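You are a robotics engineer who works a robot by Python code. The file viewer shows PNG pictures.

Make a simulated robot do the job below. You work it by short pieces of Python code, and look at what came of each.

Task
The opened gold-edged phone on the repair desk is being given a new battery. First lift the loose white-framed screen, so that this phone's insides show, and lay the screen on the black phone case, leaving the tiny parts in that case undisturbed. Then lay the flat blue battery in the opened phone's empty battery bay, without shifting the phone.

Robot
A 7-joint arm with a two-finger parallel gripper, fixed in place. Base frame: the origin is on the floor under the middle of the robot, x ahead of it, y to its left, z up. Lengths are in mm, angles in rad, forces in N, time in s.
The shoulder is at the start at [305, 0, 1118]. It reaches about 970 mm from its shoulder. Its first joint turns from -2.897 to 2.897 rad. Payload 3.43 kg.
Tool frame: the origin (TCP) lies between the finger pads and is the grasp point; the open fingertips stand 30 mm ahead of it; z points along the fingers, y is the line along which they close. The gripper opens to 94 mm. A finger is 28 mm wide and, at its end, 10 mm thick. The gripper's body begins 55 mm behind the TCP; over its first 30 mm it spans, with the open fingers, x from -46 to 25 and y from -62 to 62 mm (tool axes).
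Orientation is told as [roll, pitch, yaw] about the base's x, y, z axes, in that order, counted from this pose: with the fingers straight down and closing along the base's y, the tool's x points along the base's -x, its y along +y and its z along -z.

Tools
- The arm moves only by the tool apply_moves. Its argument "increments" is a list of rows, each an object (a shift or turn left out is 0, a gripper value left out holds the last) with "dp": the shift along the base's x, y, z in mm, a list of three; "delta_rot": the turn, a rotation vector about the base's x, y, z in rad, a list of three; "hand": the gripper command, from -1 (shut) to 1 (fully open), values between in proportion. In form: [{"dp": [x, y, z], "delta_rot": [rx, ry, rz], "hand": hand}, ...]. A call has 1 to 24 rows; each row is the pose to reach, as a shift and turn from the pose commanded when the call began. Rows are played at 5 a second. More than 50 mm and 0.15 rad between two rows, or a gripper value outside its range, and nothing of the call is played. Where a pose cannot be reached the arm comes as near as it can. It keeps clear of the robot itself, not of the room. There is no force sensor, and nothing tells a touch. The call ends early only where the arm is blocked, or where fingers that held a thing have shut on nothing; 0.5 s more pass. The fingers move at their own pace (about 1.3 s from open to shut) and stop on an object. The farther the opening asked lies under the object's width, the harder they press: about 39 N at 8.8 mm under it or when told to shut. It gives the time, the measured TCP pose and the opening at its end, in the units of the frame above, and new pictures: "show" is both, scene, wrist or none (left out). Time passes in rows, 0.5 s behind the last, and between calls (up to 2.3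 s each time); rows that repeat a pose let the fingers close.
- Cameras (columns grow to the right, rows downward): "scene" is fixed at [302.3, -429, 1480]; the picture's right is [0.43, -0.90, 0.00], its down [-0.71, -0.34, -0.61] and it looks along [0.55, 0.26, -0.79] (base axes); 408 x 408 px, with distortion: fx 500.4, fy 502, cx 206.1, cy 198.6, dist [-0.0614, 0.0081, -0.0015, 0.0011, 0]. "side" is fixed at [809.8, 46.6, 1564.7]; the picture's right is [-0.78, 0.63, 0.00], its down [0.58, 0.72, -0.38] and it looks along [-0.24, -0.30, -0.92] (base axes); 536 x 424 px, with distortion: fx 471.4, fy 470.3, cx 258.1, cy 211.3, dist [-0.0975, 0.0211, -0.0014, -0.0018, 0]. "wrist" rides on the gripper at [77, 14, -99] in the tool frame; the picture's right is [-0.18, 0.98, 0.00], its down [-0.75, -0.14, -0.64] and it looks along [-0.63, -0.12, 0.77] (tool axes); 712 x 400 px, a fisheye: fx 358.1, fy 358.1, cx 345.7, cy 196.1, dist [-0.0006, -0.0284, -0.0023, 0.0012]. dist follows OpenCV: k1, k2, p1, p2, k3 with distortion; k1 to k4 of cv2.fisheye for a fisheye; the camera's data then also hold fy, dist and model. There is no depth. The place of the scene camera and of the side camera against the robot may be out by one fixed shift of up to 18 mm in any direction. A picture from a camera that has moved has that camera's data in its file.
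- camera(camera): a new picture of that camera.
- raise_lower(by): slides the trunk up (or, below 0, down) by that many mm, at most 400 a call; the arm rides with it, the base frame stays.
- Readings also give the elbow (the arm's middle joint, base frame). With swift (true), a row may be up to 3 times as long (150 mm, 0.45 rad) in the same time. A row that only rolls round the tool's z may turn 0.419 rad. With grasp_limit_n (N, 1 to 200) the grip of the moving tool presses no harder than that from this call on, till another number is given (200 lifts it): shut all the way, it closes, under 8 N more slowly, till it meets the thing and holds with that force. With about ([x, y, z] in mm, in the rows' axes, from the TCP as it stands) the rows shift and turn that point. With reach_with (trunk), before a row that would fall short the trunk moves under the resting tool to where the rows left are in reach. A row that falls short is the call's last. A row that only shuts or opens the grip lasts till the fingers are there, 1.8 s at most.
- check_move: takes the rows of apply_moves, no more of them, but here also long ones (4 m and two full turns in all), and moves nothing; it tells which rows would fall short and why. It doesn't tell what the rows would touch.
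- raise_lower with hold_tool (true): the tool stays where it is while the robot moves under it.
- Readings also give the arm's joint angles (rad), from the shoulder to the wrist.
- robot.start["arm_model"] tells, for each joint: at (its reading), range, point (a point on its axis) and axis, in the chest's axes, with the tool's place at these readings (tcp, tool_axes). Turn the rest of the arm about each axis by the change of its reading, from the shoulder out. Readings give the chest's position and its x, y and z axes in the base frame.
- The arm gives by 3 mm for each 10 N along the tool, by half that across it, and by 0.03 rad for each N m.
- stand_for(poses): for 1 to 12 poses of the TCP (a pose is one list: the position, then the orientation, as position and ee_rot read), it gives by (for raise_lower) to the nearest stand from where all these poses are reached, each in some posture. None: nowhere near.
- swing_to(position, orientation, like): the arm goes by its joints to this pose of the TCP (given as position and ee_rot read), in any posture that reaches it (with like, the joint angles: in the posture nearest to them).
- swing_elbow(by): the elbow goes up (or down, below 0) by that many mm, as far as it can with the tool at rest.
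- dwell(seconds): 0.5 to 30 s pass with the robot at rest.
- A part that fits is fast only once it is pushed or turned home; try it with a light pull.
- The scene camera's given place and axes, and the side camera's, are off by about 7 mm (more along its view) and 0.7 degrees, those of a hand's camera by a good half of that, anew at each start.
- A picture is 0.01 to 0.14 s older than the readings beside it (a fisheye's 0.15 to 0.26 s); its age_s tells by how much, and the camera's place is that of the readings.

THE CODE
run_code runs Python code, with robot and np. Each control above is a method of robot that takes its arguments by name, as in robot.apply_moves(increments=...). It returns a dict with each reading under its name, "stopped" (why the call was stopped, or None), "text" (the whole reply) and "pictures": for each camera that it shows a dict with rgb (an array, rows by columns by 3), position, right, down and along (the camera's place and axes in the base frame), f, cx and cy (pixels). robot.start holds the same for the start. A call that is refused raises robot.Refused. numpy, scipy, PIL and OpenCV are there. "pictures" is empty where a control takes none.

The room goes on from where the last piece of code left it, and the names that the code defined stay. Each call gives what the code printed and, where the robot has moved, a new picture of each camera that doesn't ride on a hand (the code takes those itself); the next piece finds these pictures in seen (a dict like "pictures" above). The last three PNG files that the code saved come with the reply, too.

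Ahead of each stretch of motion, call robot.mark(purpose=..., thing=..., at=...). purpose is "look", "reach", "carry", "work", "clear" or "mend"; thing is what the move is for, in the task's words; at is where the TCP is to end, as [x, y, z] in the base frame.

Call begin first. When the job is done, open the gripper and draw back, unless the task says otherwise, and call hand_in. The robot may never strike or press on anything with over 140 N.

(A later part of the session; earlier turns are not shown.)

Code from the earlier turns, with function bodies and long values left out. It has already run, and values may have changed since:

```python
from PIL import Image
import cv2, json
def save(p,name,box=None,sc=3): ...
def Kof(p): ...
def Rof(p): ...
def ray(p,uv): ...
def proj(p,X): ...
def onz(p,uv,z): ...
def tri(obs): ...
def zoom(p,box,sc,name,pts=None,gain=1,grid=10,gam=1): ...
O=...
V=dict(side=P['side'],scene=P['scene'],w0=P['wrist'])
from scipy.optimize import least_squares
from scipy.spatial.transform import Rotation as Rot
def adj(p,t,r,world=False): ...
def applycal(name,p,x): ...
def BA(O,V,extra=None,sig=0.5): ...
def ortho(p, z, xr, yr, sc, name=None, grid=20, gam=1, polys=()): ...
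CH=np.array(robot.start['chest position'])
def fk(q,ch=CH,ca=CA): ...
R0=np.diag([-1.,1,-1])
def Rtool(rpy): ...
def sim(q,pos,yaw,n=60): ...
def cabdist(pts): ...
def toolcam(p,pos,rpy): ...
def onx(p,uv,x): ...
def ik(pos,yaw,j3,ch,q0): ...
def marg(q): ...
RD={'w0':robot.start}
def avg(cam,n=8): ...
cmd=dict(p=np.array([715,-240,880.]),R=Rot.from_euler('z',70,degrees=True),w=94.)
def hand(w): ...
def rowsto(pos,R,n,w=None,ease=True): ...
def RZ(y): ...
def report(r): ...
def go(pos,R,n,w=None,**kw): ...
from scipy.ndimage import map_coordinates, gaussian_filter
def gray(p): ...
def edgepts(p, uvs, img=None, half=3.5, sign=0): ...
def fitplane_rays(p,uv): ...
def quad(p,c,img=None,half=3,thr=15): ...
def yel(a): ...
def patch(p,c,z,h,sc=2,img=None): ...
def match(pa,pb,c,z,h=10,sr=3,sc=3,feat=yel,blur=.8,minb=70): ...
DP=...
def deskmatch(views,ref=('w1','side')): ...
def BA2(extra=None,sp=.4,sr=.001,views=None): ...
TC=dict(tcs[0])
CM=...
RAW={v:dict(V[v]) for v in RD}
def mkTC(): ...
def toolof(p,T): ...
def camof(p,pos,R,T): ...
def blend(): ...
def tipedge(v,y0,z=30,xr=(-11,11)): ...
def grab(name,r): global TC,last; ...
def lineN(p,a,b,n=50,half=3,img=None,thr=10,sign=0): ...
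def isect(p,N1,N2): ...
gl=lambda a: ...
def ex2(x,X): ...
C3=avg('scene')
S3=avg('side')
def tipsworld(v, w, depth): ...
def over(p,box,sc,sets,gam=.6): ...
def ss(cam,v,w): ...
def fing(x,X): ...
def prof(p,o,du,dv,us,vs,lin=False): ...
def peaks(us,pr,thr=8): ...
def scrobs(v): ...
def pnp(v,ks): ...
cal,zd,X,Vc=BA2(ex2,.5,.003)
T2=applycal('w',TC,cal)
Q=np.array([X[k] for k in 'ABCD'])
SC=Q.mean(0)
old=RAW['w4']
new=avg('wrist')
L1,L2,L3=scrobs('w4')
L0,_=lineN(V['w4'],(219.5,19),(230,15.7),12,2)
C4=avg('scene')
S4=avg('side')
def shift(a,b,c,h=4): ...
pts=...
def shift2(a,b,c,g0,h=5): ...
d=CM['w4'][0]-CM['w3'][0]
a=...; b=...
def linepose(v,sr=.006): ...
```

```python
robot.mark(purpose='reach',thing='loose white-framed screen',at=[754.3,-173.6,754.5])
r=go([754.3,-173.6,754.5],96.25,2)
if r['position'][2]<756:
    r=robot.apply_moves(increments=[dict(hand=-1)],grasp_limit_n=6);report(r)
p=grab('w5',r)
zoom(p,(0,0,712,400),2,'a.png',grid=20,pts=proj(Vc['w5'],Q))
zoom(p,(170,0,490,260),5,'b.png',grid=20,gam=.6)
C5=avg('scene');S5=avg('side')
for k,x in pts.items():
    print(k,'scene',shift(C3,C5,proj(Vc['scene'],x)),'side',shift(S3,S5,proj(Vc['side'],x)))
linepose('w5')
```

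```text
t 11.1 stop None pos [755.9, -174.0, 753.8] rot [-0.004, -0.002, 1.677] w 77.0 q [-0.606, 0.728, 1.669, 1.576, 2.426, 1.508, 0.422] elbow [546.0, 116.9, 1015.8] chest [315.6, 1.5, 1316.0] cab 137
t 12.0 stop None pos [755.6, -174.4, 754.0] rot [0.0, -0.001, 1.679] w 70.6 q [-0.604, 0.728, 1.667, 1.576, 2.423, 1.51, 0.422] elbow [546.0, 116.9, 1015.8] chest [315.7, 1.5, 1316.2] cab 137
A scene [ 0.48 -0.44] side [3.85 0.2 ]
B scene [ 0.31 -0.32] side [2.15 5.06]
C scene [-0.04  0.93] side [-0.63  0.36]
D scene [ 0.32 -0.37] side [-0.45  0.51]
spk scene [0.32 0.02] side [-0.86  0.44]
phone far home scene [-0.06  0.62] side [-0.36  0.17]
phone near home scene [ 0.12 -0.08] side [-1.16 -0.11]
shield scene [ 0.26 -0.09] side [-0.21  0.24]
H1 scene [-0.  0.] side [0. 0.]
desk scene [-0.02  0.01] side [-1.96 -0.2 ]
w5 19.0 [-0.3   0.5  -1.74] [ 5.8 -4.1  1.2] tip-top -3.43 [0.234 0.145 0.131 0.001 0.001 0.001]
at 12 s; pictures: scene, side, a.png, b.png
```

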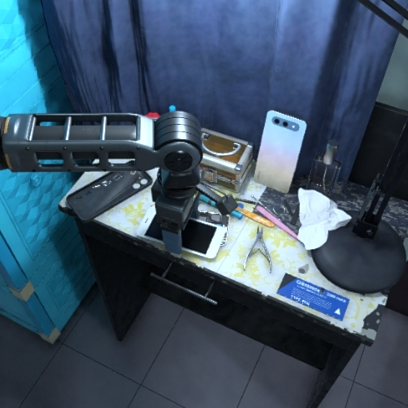

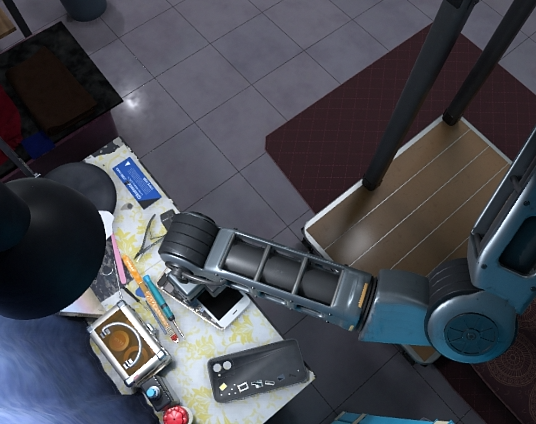

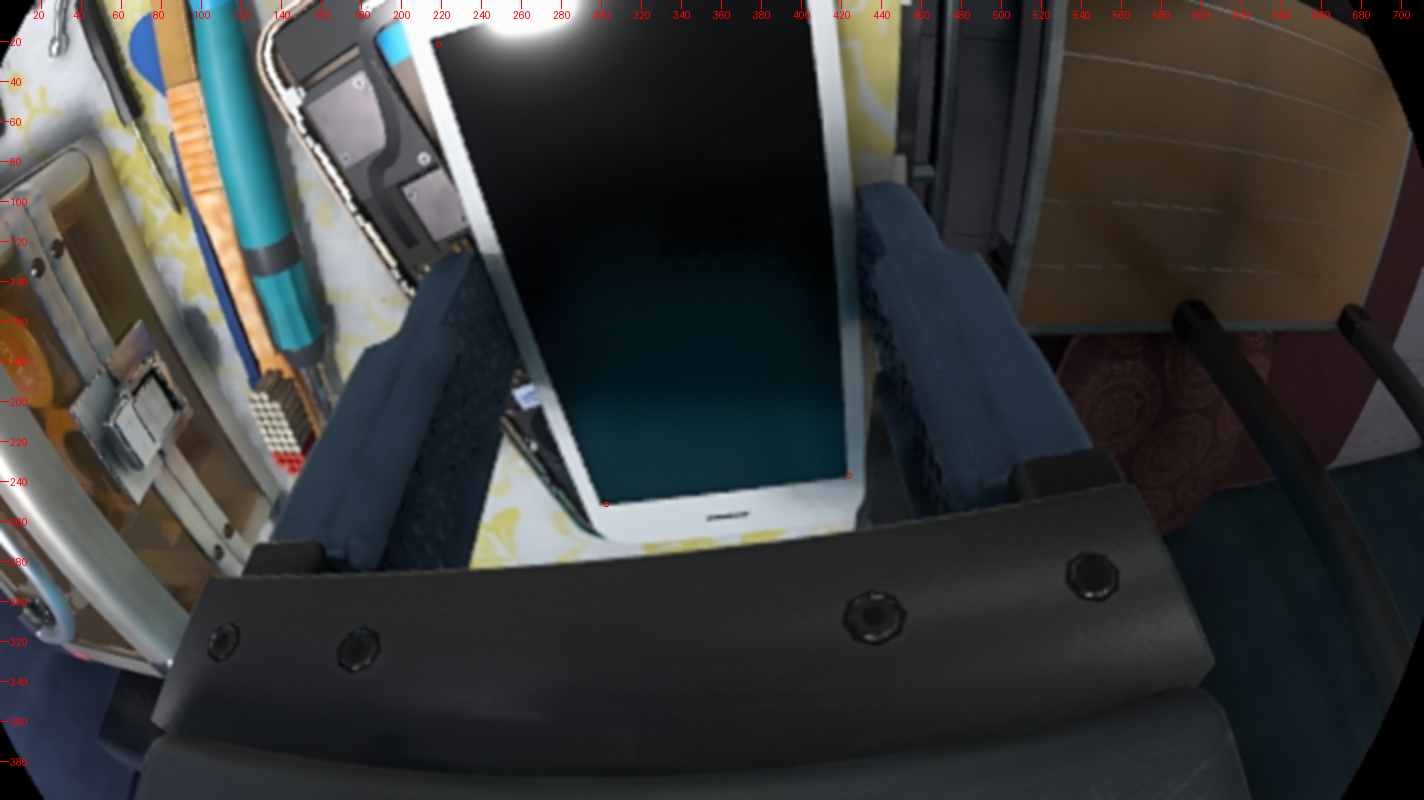

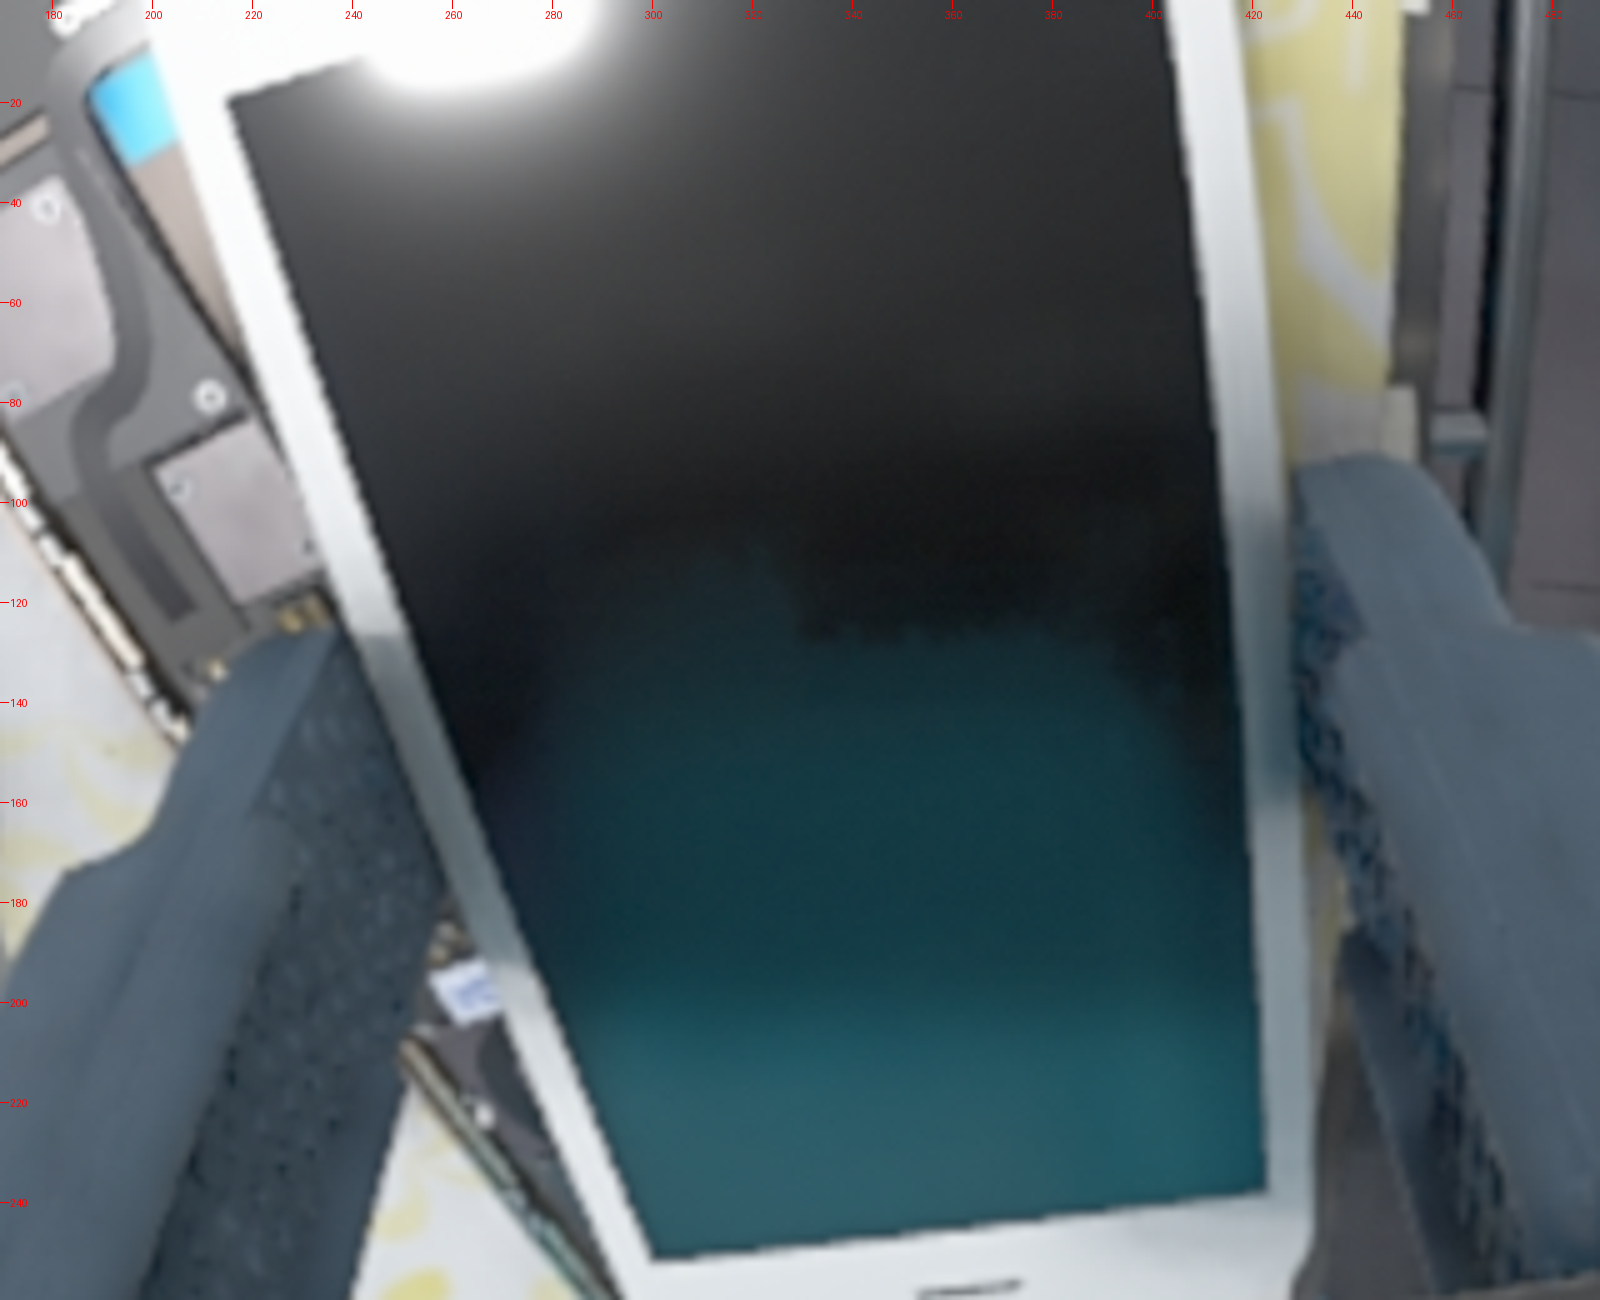

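```python
for k in O: O[k].pop('w4',None)
# the w3 picture was taken while the arm was still settling: allow for it
LAG={'w3':np.array([-.55,-.85,1.9])}
_blend=blend
def blend():
    _blend()
    for v,l in LAG.items(): V[v]['position']=V[v]['position']+l
blend()
cal,zd,X,Vc=BA2(ex2,.6,.003);T2=applycal('w',TC,cal)
Q=np.array([X[k] for k in 'ABCD']);SC=Q.mean(0);print(SC,np.linalg.norm(Q[0]-Q[1]),np.linalg.norm(Q[0]-Q[3]));linepose('w5')
ca=np.radians(-27);cl=np.array([np.cos(ca),np.sin(ca),0]);cw=np.array([-np.sin(ca),np.cos(ca),0]);cc=np.array([783.,1,zd])
def rect(p,o,du,dv,ur,vr,sc,gam=.6):
    UU,VV=np.meshgrid(np.arange(*ur,1/sc),np.arange(vr[1],vr[0],-1/sc));uv=proj(p,o+UU.reshape(-1,1)*du+VV.reshape(-1,1)*dv).astype('float32').reshape(*UU.shape,2)
    a=cv2.remap(np.asarray(p['rgb'],'float32'),uv[...,0],uv[...,1],cv2.INTER_CUBIC);return (255*np.clip(a/255,0,1)**gam).astype('uint8')
I=[rect(Vc[v],cc,cl,cw,(-100,100),(-55,55),4) for v in('side','scene','w0','w1')]
Image.fromarray(np.vstack([np.hstack(I[:2]),np.hstack(I[2:])])).save('a.png')
for v in('side','scene','w0','w1','w2'):
    q=Vc[v];tn=lambda x,d:round((x-q['position'])@d/(q['position'][2]-zd),2)
    for vr in((-40,-10),(10,45)):
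        us=np.arange(28,55,.05);print(v,vr,'left',tn(cc+38*cw,cw),peaks(us,prof(q,cc,cw,cl,us,np.arange(*vr,.5)),6)[:4],end=' ')
        us=np.arange(-48,-22,.05);print('right',tn(cc-38*cw,cw),peaks(us,prof(q,cc,cw,cl,us,np.arange(*vr,.5)),4)[:4])
    us=np.arange(70,98,.05);print(v,'   top',tn(cc+82*cl,cl),peaks(us,prof(q,cc,cl,cw,us,np.arange(0,25,.5)),6)[:4],end=' ')
    us=np.arange(-92,-70,.05);print('bottom',tn(cc-82*cl,cl),peaks(us,prof(q,cc,cl,cw,us,np.arange(-25,0,.5)),2)[:4])
```

```text
cost 65.8 n 248 wcal [4.14 1.04 8.25] [-3.1  2.1 -0.1] zd 718.59 0.93
  w0 [-0.58 -0.14 -0.02] [ 0.9  0.8 -2.5]
  w1 [ 1.51 -0.18 -0.3 ] [ 0.2  1.8 -4.3]
  w2 [0.1  0.21 0.26] [-3.3 -1.7  1.1]
  w3 [-0.6   0.14  0.05] [ 0.4 -3.3  5.4]
  w4 [-0. -0.  0.] [-0. -0. -0.]
  w5 [ 0.  0. -0.] [ 0. -0. -0.]
[ 753.305 -170.916  726.17 ] 62.58724099739453 118.63127051581031
w5 19.1 [-0.64  0.55 -1.76] [ 6.6 -4.8  2.7] tip-top -3.43 [0.234 0.145 0.131 0.001 0.001 0.001]
side (-40, -10) left -0.01 [(33.9, 20), (37.7, 18)] right -0.1 [(-44.85, 5), (-42.25, -54), (-32.5, -9), (-29.8, 12)]
side (10, 45) left -0.01 [(35.6, 18), (38.95, 21)] right -0.1 [(-43.45, 4), (-40.7, -51), (-32.45, -11), (-28.45, 6)]
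side    top 0.09 [(76.6, 9), (79.85, 52), (82.3, -9)] bottom -0.11 [(-85.1, -2), (-82.85, 8), (-80.65, -5)]
scene (-40, -10) left 0.83 [(33.95, -8), (40.15, 39)] right 0.73 [(-39.85, -38), (-35.1, 9), (-26.4, 6)]
scene (10, 45) left 0.83 [(35.6, -9), (41.7, 38)] right 0.73 [(-38.15, -38), (-33.35, 8)]
scene    top 0.4 [(73.75, -8), (77.35, -12), (81.8, 44)] bottom 0.19 [(-90.0, -3), (-80.7, 14), (-77.5, -4)]
w0 (-40, -10) left 1.13 [(42.7, 29)] right 0.94 [(-39.4, -32), (-33.85, 5), (-25.5, 4)]
w0 (10, 45) left 1.13 [(36.85, -6), (44.15, 30)] right 0.94 [(-37.8, -34), (-32.55, 4)]
w0    top 0.4 [(77.25, -10), (81.55, 38)] bottom -0.03 [(-91.15, -6), (-87.1, -7), (-82.1, 8), (-79.25, -4)]
w1 (-40, -10) left 1.4 [] right 1.1 [(-39.85, -33), (-31.2, 4)]
w1 (10, 45) left 1.4 [] right 1.1 [(-38.2, -36), (-29.95, 4)]
w1    top 0.16 [(80.45, 29)] bottom -0.49 [(-85.3, -14)]
w2 (-40, -10) left 1.61 [] right 1.21 [(-39.9, -33), (-36.45, 4)]
w2 (10, 45) left 1.61 [] right 1.21 [(-46.95, -4), (-38.35, -40), (-27.9, 5)]
w2    top 0.07 [(79.8, 36)] bottom -0.8 [(-91.5, -4), (-88.8, 3)]
at 12 s; pictures: a.png
```

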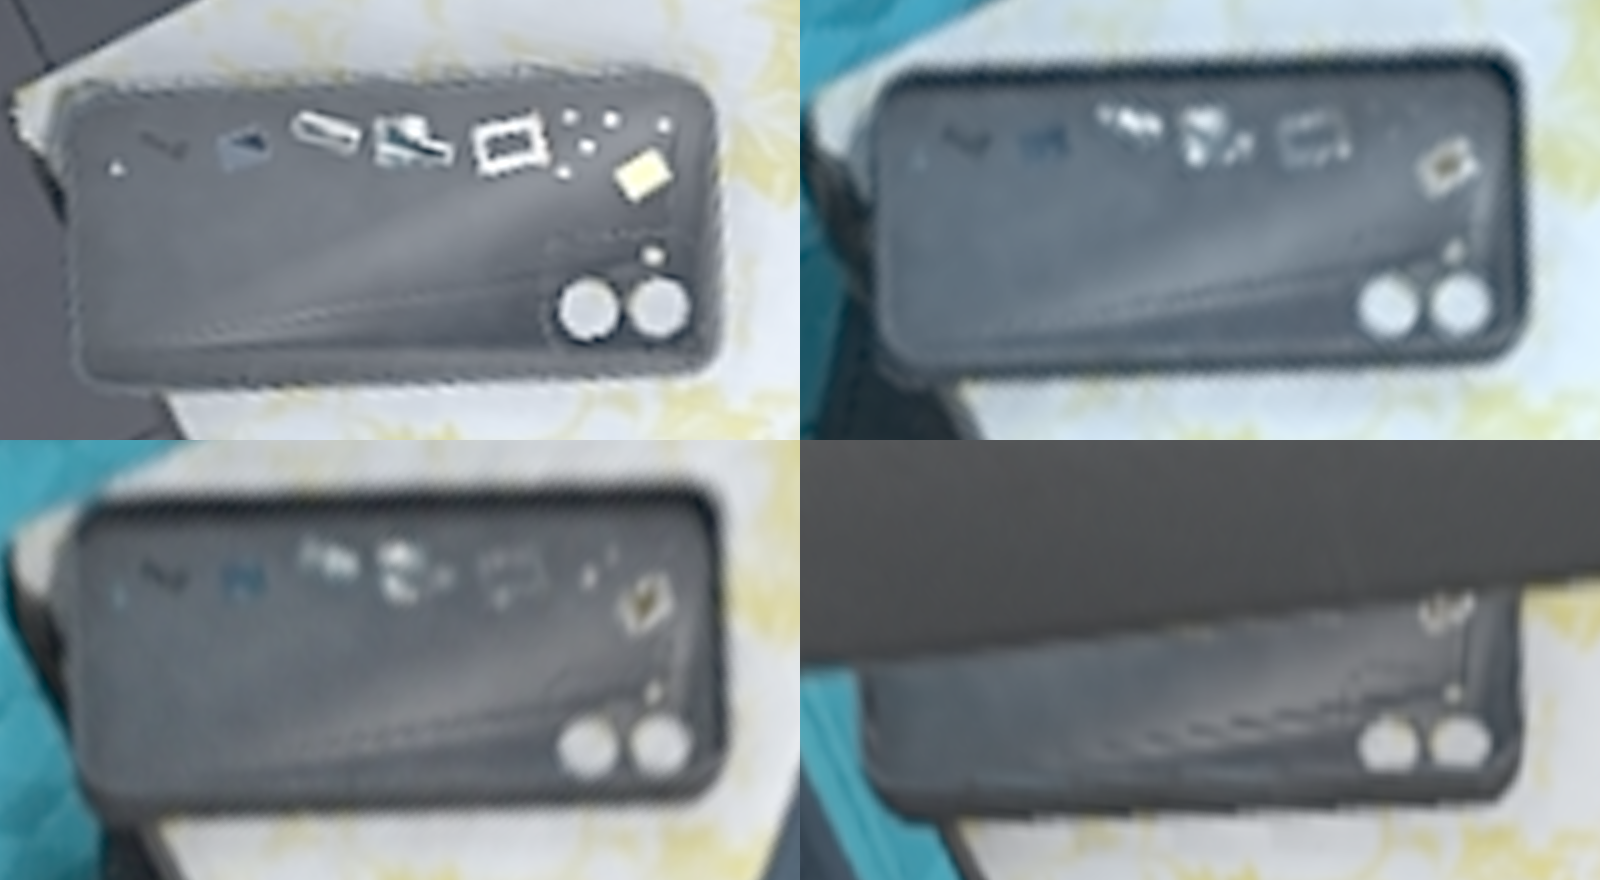

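```python
def rowsto(pos,R,n,w=None,ease=True):
    rv=(R*cmd['R'].inv()).as_rotvec();dp=np.array(pos,float)-cmd['p'];rows=[]
    for k in range(1,n+1):
        s_=k/n;s_=s_**3*(10-15*s_+6*s_*s_)
        row=dict(dp=[float(a) for a in dp*s_],delta_rot=[float(a) for a in rv*s_])
        if w is not None: row['hand']=hand(w)
        rows.append(row)
    return rows
robot.mark(purpose='carry',thing='white-framed screen onto the black phone case',at=[781.9,-3.3,759])
r=go([754.8,-173.6,785],96.25,6)
p=grab('w6',r);zoom(p,(0,0,712,400),2,'a.png',grid=20)
for c in((301,251),(422,237),(216,20)): print(shift2(V['w5'],V['w6'],c,(0.01,0.01)))
```

```text
t 13.7 stop None pos [754.2, -174.8, 784.8] rot [0.0, -0.001, 1.679] w 70.6 q [-0.614, 0.745, 1.641, 1.648, 2.407, 1.578, 0.405] elbow [545.3, 121.7, 1020.4] chest [315.7, 1.5, 1316.4] cab 130
(array([-0.423,  0.045]), np.float64(0.04887638667075703))
(array([-0.408,  0.031]), np.float64(0.07544567036449551))
(array([-0.517,  0.189]), np.float64(0.08011093760337766))
at 14 s; pictures: scene, side, a.png
```

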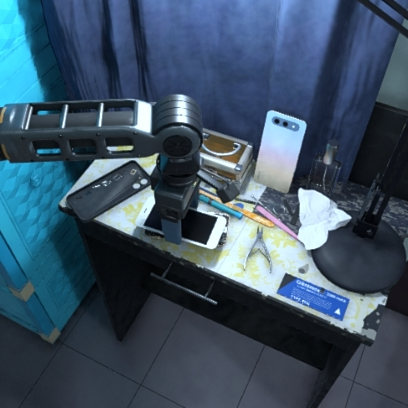

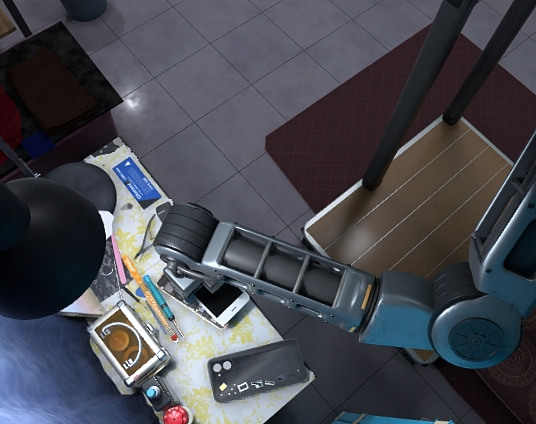

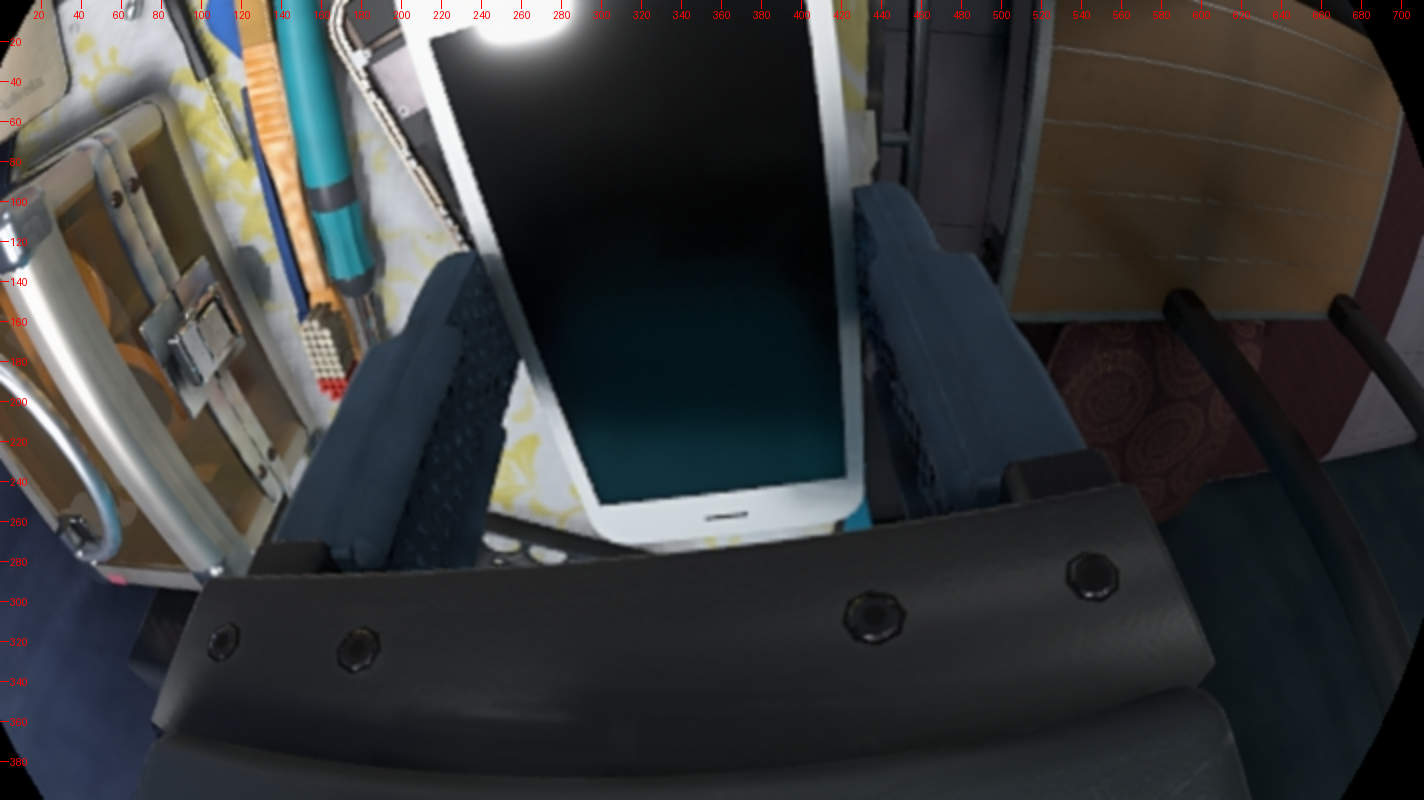

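```python
off=np.array([-5,0.5,4.])-(np.array(last['chest position'])-CH)
for a,b in(('w1','w2'),('w2','w3'),('w3','w5'),('w5','w6')):
    print(b,sim(RD[a]['joint angles'],CM[b][0]+off,CM[b][1].as_rotvec()[2]).round(2),RD[b]['joint angles'])
chn=np.array(last['chest position'])
for pos,yaw in(((770,-75,785),115),((781.9,-3.3,775),127.7)):
    q=sim(last['joint angles'],np.array(pos)+off,np.radians(yaw));print(pos,q.round(2),cabdist(fk(q,chn)[2]))
    for j3 in(1.3,1.45,1.6,1.75,1.9):
        q2=ik(np.array(pos)+[-5,.5,4],np.radians(yaw),j3,chn,q);P_=fk(q2,chn)[2];print('  ',q2.round(2),P_[3].round(0),round(cabdist(P_)))
for j3 in(1.3,1.45,1.64):
    q2=ik(cmd['p']+[-5,.5,4],np.radians(96.25),j3,chn,last['joint angles']);print(j3,fk(q2,chn)[2][3])
P_=fk(last['joint angles'],chn)[2]
zoom(seen['side'],(140,150,536,424),3,'a.png',grid=20,pts=proj(Vc['side'],[P_[3],P_[4],P_[5],P_[3]+[0,60,0],P_[3]+[60,0,0],P_[4]+[42,42,0],[625,238,0],[625,238,100]]),gam=.7)
```

```text
w2 [-0.58  0.72  1.59  1.72  2.41  1.68  0.46] [-0.578, 0.784, 1.644, 1.73, 2.367, 1.632, 0.415]
w3 [-0.61  0.74  1.66  1.61  2.41  1.54  0.41] [-0.607, 0.735, 1.656, 1.618, 2.417, 1.548, 0.407]
w5 [-0.6   0.72  1.66  1.57  2.42  1.51  0.42] [-0.604, 0.728, 1.667, 1.576, 2.423, 1.51, 0.422]
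w6 [-0.61  0.75  1.64  1.64  2.39  1.57  0.4 ] [-0.614, 0.745, 1.641, 1.648, 2.407, 1.578, 0.405]
(770, -75, 785) [-0.86  0.71  1.65  1.68  2.43  1.6   0.29] 115.87523195483556
   [-0.81  0.42  1.3   1.68  2.73  1.78  0.58] [454. 101. 954.] 191
   [-0.85  0.53  1.45  1.68  2.61  1.73  0.47] [472. 132. 972.] 163
   [-0.87  0.66  1.6   1.68  2.48  1.64  0.34] [ 497.  165. 1000.] 128
   [-0.84  0.83  1.75  1.68  2.33  1.51  0.2 ] [ 531.  194. 1041.] 90
   [-0.78  1.01  1.9   1.68  2.18  1.36  0.07] [ 570.  211. 1092.] 54
(781.9, -3.3, 775) [-1.    0.7   1.63  1.64  2.44  1.59  0.25] 95.1051387919573
   [-0.95  0.43  1.3   1.64  2.72  1.75  0.51] [442. 124. 956.] 157
   [-0.99  0.54  1.45  1.64  2.6   1.69  0.4 ] [455. 156. 974.] 132
   [-1.    0.67  1.6   1.64  2.47  1.61  0.28] [ 475.  191. 1001.] 102
   [-0.98  0.83  1.75  1.64  2.33  1.49  0.14] [ 503.  222. 1041.] 70
   [-0.92  1.    1.9   1.64  2.18  1.34  0.02] [ 537.  244. 1089.] 41
1.3 [488.034  71.057 962.485]
1.45 [511.68   95.734 981.519]
1.64 [ 551.925  125.696 1020.415]
at 14 s; pictures: a.png
```

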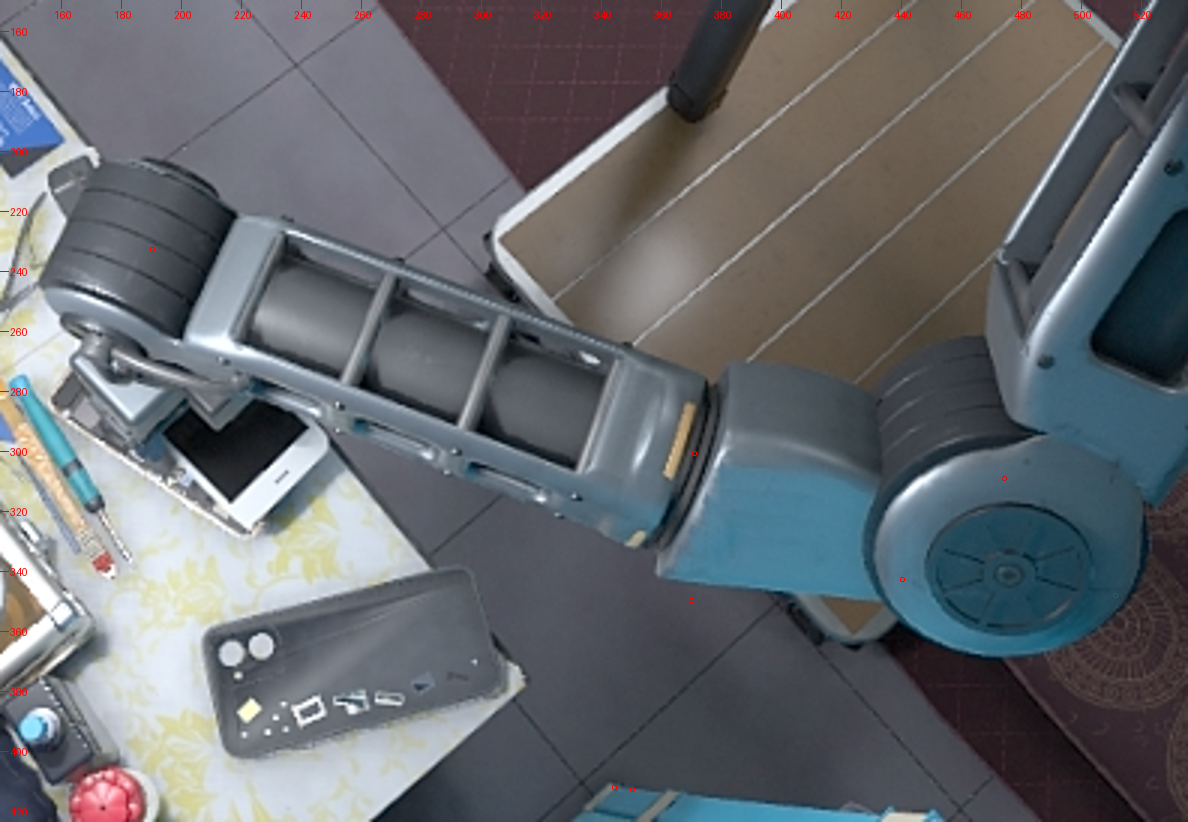

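```python
r=go([777,-30,780],124,10)
p=grab('w7',r);zoom(p,(0,0,712,400),2,'a.png',grid=20,gam=.7)
for c in((301,251),(422,237),(216,20)): print(shift2(V['w5'],V['w7'],c,(0.01,0.01)))
```

```text
t 16.1 stop None pos [777.5, -30.8, 780.0] rot [0.001, -0.001, 2.16] w 70.6 q [-0.956, 0.712, 1.648, 1.667, 2.435, 1.588, 0.246] elbow [484.7, 190.8, 1010.2] chest [315.6, 1.8, 1316.6] cab 103
(array([-0.565,  0.196]), np.float64(0.06468828325574663))
(array([-0.729,  0.095]), np.float64(0.14041035974171476))
(array([-0.378,  0.21 ]), np.float64(0.06634691518916624))
at 16 s; pictures: scene, side, a.png
```

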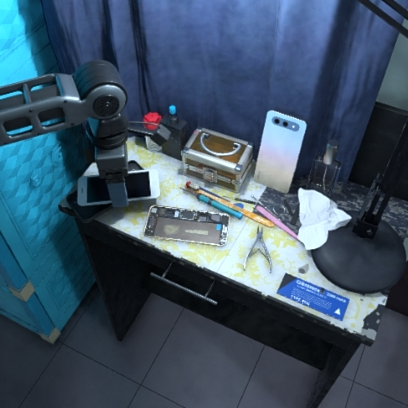

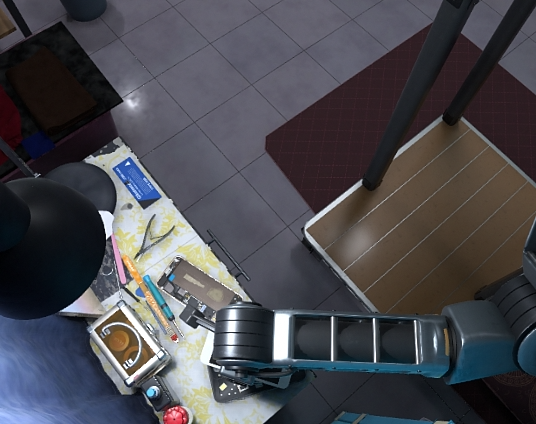

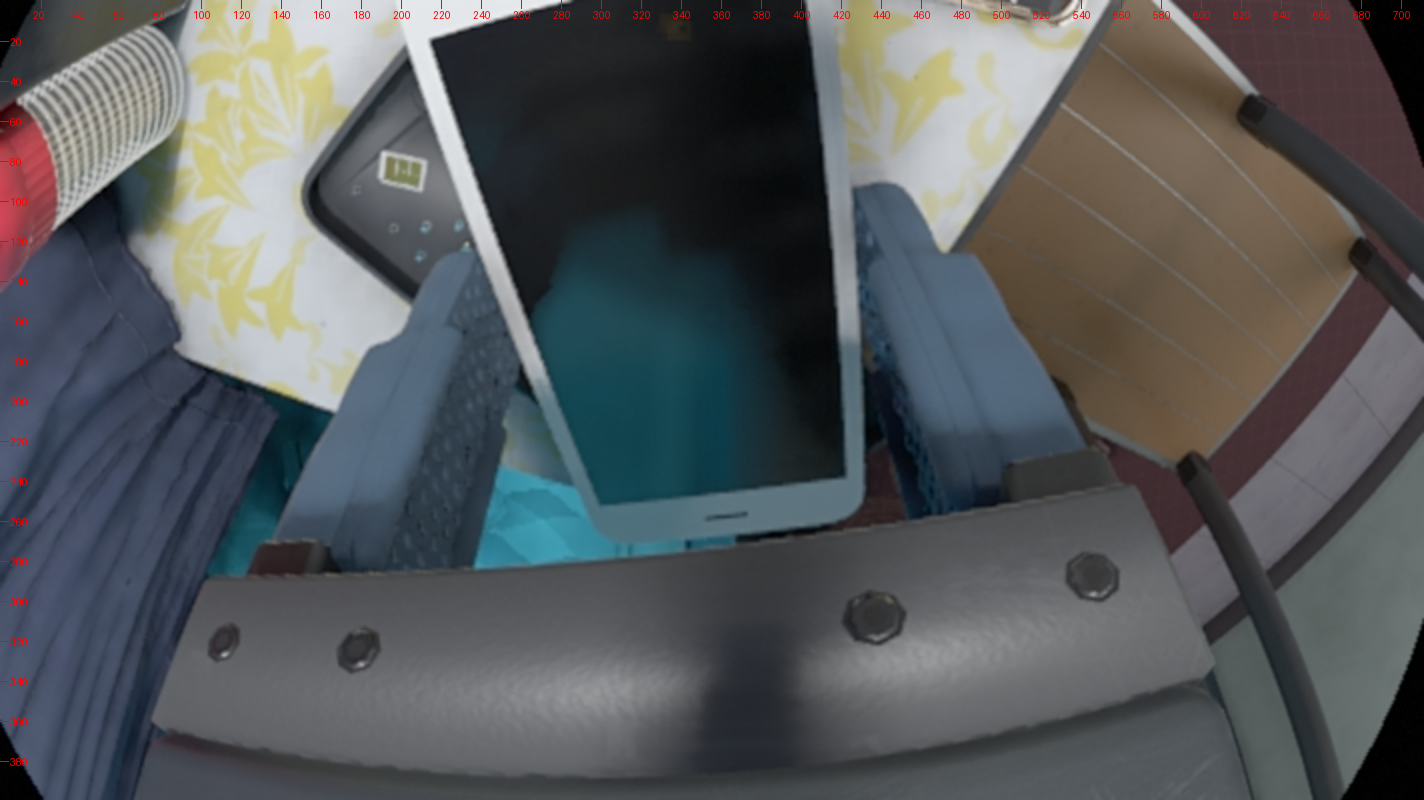

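```python
r=go([781.7,-3.3,765],127.7,6)
p=grab('w8',r);zoom(p,(0,0,712,400),2,'a.png',grid=20,gam=.7)
C8=avg('scene');S8=avg('side')
DP+=[(880,-10),(890,5),(875,15),(865,35),(880,45),(875,-40),(895,-45),(748,-58),(738,-66)]
O['gold']['w7']=(200.7,84.7)
for v in('w4','w5','w6'): V.pop(v,None)
deskmatch(['side','scene','w0','w7','w8'],ref=('w7',))
def rematch(va,vb,keys):
    for k in keys:
        if va in O[k]:
            m=match(Vc[va],Vc[vb],onz(Vc[va],O[k][va],zd),zd)
            if m is not None and m[1]>.93: O[k][vb]=tuple(proj(Vc[vb],m[0]))
rematch('w7','w8',[k for k in O if k[0]=='d'])
print({k:list(o) for k,o in O.items() if 'w7' in o or 'w8' in o})
cal,zd,X,Vc=BA2(ex2,.6,.003);T2=applycal('w',TC,cal)
Q=np.array([X[k] for k in 'ABCD']);SC=Q.mean(0);print(SC)
for v in Vc:
    if v[0]=='w':
        a,Ra=toolof(Vc[v],T2);c,Rc=CM[v];print(v,a.round(1),(a-c).round(1),((Ra*Rc.inv()).as_rotvec()*1e3).round(1))
ca=np.radians(-25.3);cl=np.array([np.cos(ca),np.sin(ca),0]);cw=np.array([-np.sin(ca),np.cos(ca),0]);cc=np.array([780.2,-1.2,zd])
for v in('side','scene','w0','w7','w8'):
    q=Vc[v];tn=lambda x,d:round((x-q['position'])@d/(q['position'][2]-zd),2)
    us=np.arange(28,55,.05);print(v,'left',tn(cc+38*cw,cw),peaks(us,prof(q,cc,cw,cl,us,np.arange(45,65,.5)),6)[:5],end=' ')
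    us=np.arange(70,98,.05);print('   top',tn(cc+82*cl,cl),peaks(us,prof(q,cc,cl,cw,us,np.arange(10,25,.5)),6)[:5])
I=[rect(Vc[v],cc+[0,0,8],cl,cw,(-100,100),(-55,55),6) for v in('w7','w8')]
Image.fromarray(np.vstack(I)).save('b.png')
```

```text
t 17.4 stop None pos [781.9, -3.8, 765.4] rot [0.001, 0.002, 2.227] w 70.6 q [-1.002, 0.695, 1.641, 1.621, 2.452, 1.559, 0.26] elbow [476.7, 194.7, 1006.1] chest [314.9, -0.7, 1316.8] cab 99
{'gold': ['side', 'scene', 'w0', 'w7'], 'd0': ['w1', 'side', 'scene', 'w0', 'w2', 'w3', 'w8'], 'd1': ['w1', 'side', 'scene', 'w0', 'w2', 'w8'], 'd2': ['w1', 'side', 'scene', 'w0', 'w2', 'w3', 'w7', 'w8'], 'd29': ['w7', 'w8'], 'd32': ['w7', 'side', 'w8'], 'd33': ['w7', 'scene', 'w0', 'w8'], 'd35': ['w7', 'scene', 'w0', 'w8'], 'd36': ['w7', 'w8'], 'd37': ['w7', 'side', 'scene']}
cost 75.2 n 282 wcal [4.13 1.   8.22] [-3.6  2.2 -0. ] zd 719.19 0.59
  w0 [-0.58 -0.16 -0.13] [ 0.9  0.7 -1.5]
  w1 [ 1.56 -0.21 -0.19] [ 0.1  1.3 -3.6]
  w2 [0.1  0.13 0.44] [-3.6 -2.4  1.6]
  w3 [-0.55  0.01  0.27] [-0.2 -3.8  5.8]
  w7 [-0.09  1.5  -0.73] [ 0.3  3.1 -2.5]
  w8 [ 0.03 -0.85  0.25] [ 0.2 -1.8  0.3]
[ 753.401 -171.058  726.702]
w0 [ 606.  -343.  1016.1] [-0.2  0.   0.6] [-0.3  2.   0.5]
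w1 [ 716.1 -239.5  879.9] [ 1.1  0.5 -0.1] [-2.   1.1 -1.8]
w2 [ 740.2 -195.2  815.5] [ 0.2 -0.2  0.5] [ 6.3 -1.  -4.8]
w3 [ 752.1 -176.7  773.3] [-0.8 -1.6  2.8] [ 2.8  1.8 -3.6]
w7 [777.7 -29.5 779.9] [ 0.7  0.5 -0.1] [-0.9  1.7 -0.6]
w8 [782.2  -4.7 765.7] [ 0.5 -1.4  0.7] [-2.8 -1.3 -4.3]
side left -0.01 [(28.35, -26), (35.75, -6), (37.8, 26), (41.25, 16)]    top 0.08 [(71.85, 9), (76.6, -7), (78.7, 6), (81.95, 58), (84.35, -12)]
scene left 0.82 [(37.65, -9), (43.8, 40)]    top 0.42 [(70.2, -16), (79.55, -13), (83.9, 43)]
w0 left 1.12 [(38.8, -6), (46.35, 30)]    top 0.42 [(79.6, -12), (83.75, 38)]
w7 left 0.75 [(36.6, -18), (42.0, 27), (43.95, 75)]    top 0.13 [(70.85, 6), (77.0, -24), (79.65, 49), (82.1, 91)]
w8 left 0.63 [(29.4, -7), (36.45, -21), (40.9, 35), (42.85, 86)]    top 0.17 [(72.85, -6), (73.8, -8), (75.8, -14), (77.15, -30), (79.05, -8)]
at 17 s; pictures: scene, side, a.png, b.png
```

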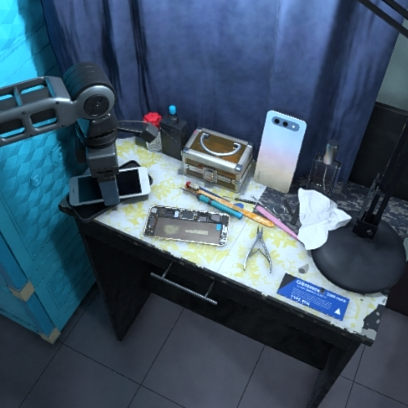

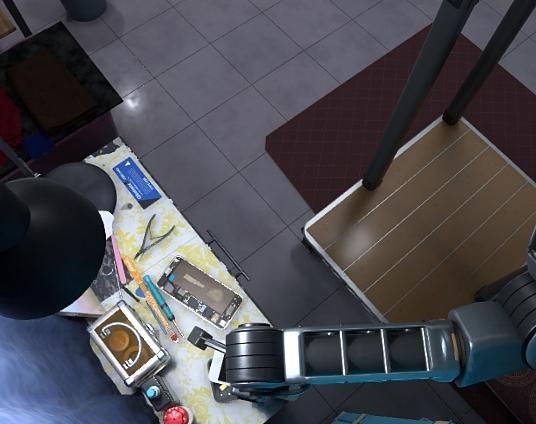

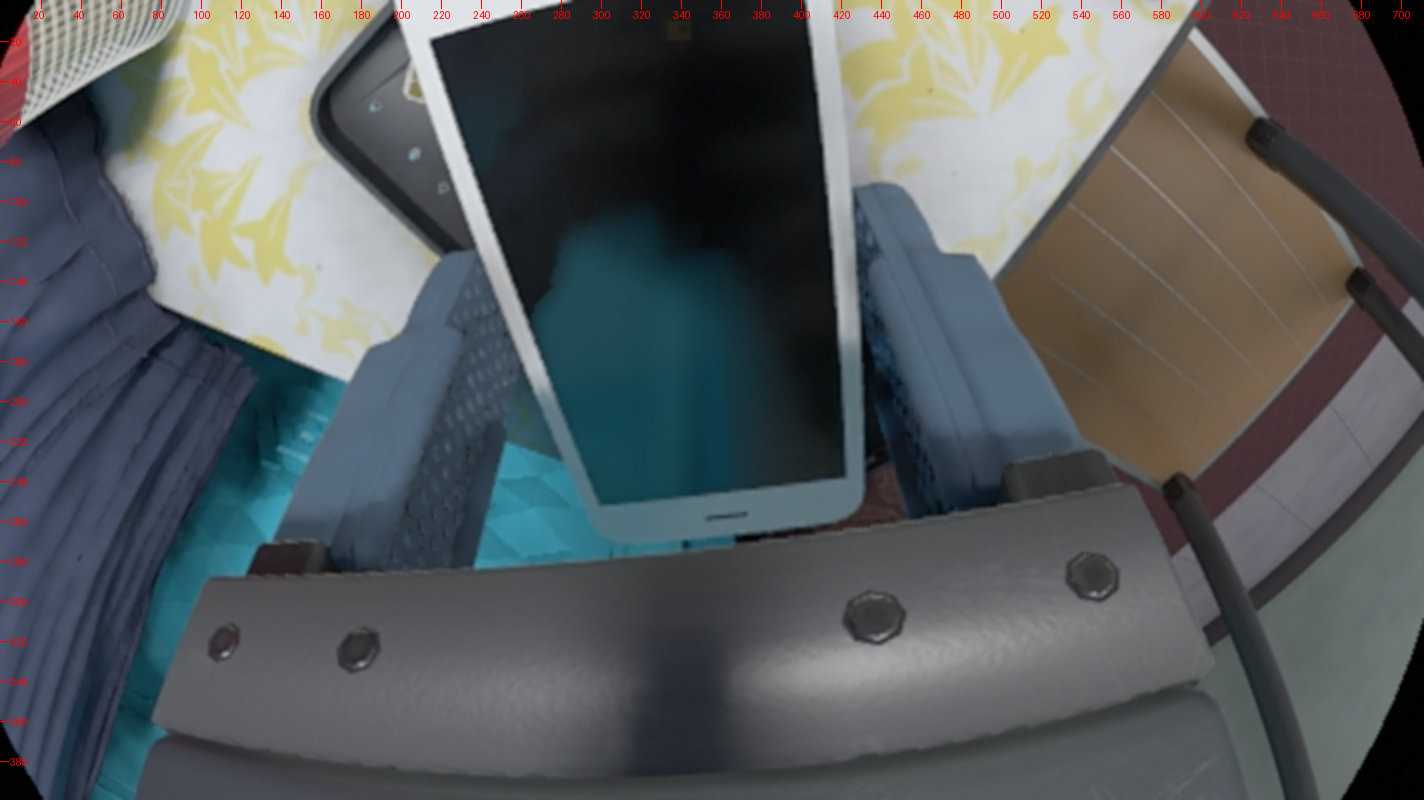

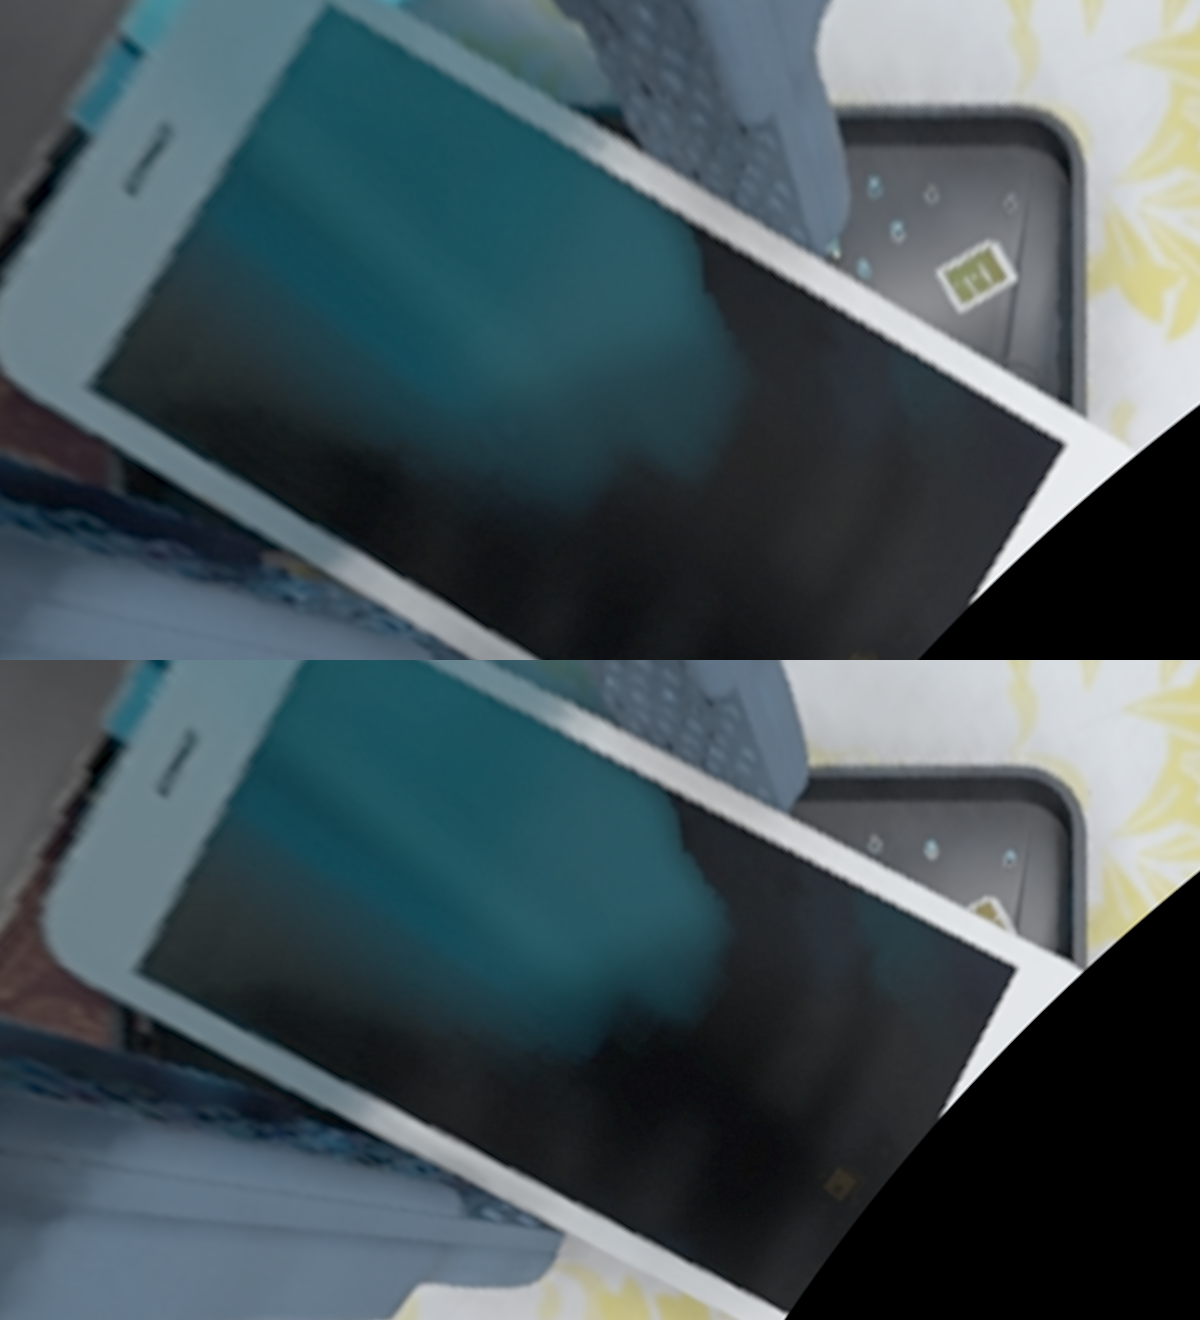

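```python
for v in RD: print(v,RD[v]['chest position'],RD[v]['chest axes'])
r=robot.dwell(seconds=0.5);report(r);print(r['chest axes'])
new=avg('wrist')
for c in((100,35),(110,125),(510,25),(530,65+0),(630,65)): print(c,shift2(V['w8'],new,c,(0.01,0.01),7))
P_=fk(r['joint angles'],np.array(r['chest position']))[2]
zoom(S8,(300,240,536,424),5,'a.png',grid=20,gam=.6,pts=proj(Vc['side'],[P_[3],P_[4],P_[5]]))
```

```text
w0 [313.6, -0.5, 1116.6] [[1.0, -0.0002, -0.0078], [0.0002, 1.0, 0.0002], [0.0078, -0.0002, 1.0]]
w1 [315.7, 1.4, 1316.3] [[1.0, 0.0001, -0.0078], [-0.0001, 1.0, 0.0], [0.0078, 0.0, 1.0]]
w2 [315.7, 1.5, 1316.3] [[1.0, 0.0, -0.0078], [0.0, 1.0, -0.0001], [0.0078, 0.0001, 1.0]]
w3 [315.7, 1.5, 1316.2] [[1.0, 0.0, -0.0078], [0.0, 1.0, -0.0001], [0.0078, 0.0001, 1.0]]
w4 [315.3, 1.6, 1316.4] [[1.0, 0.0, -0.0075], [0.0, 1.0, -0.0002], [0.0075, 0.0002, 1.0]]
w5 [315.7, 1.5, 1316.2] [[1.0, 0.0, -0.0078], [0.0, 1.0, -0.0001], [0.0078, 0.0001, 1.0]]
w6 [315.7, 1.5, 1316.4] [[1.0, 0.0, -0.0078], [0.0, 1.0, -0.0001], [0.0078, 0.0001, 1.0]]
w7 [315.6, 1.8, 1316.6] [[1.0, 0.0001, -0.0077], [-0.0001, 1.0, -0.0004], [0.0077, 0.0004, 1.0]]
w8 [314.9, -0.7, 1316.8] [[1.0, -0.0001, -0.0077], [0.0001, 1.0, -0.0004], [0.0077, 0.0004, 1.0]]
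t 17.9 stop None pos [781.8, -3.6, 765.3] rot [0.001, 0.002, 2.227] w 70.6 q [-1.002, 0.695, 1.641, 1.621, 2.452, 1.557, 0.26] elbow [476.7, 194.7, 1006.1] chest [314.9, -0.7, 1316.8] cab 99
[[1.0, 0.0, -0.0077], [0.0, 1.0, -0.0004], [0.0077, 0.0004, 1.0]]
(100, 35) (array([-0.235, -4.018]), np.float64(0.16261407763606867))
(110, 125) (array([-0.763, -2.885]), np.float64(0.09069290873296423))
(510, 25) (array([ 4.308, -1.85 ]), np.float64(0.2134259437913316))
(530, 65) (array([ 4.021, -1.574]), np.float64(0.050520451453781576))
(630, 65) (array([-0.325,  0.461]), np.float64(0.22238513357257367))
at 18 s; pictures: scene, side, a.png
```

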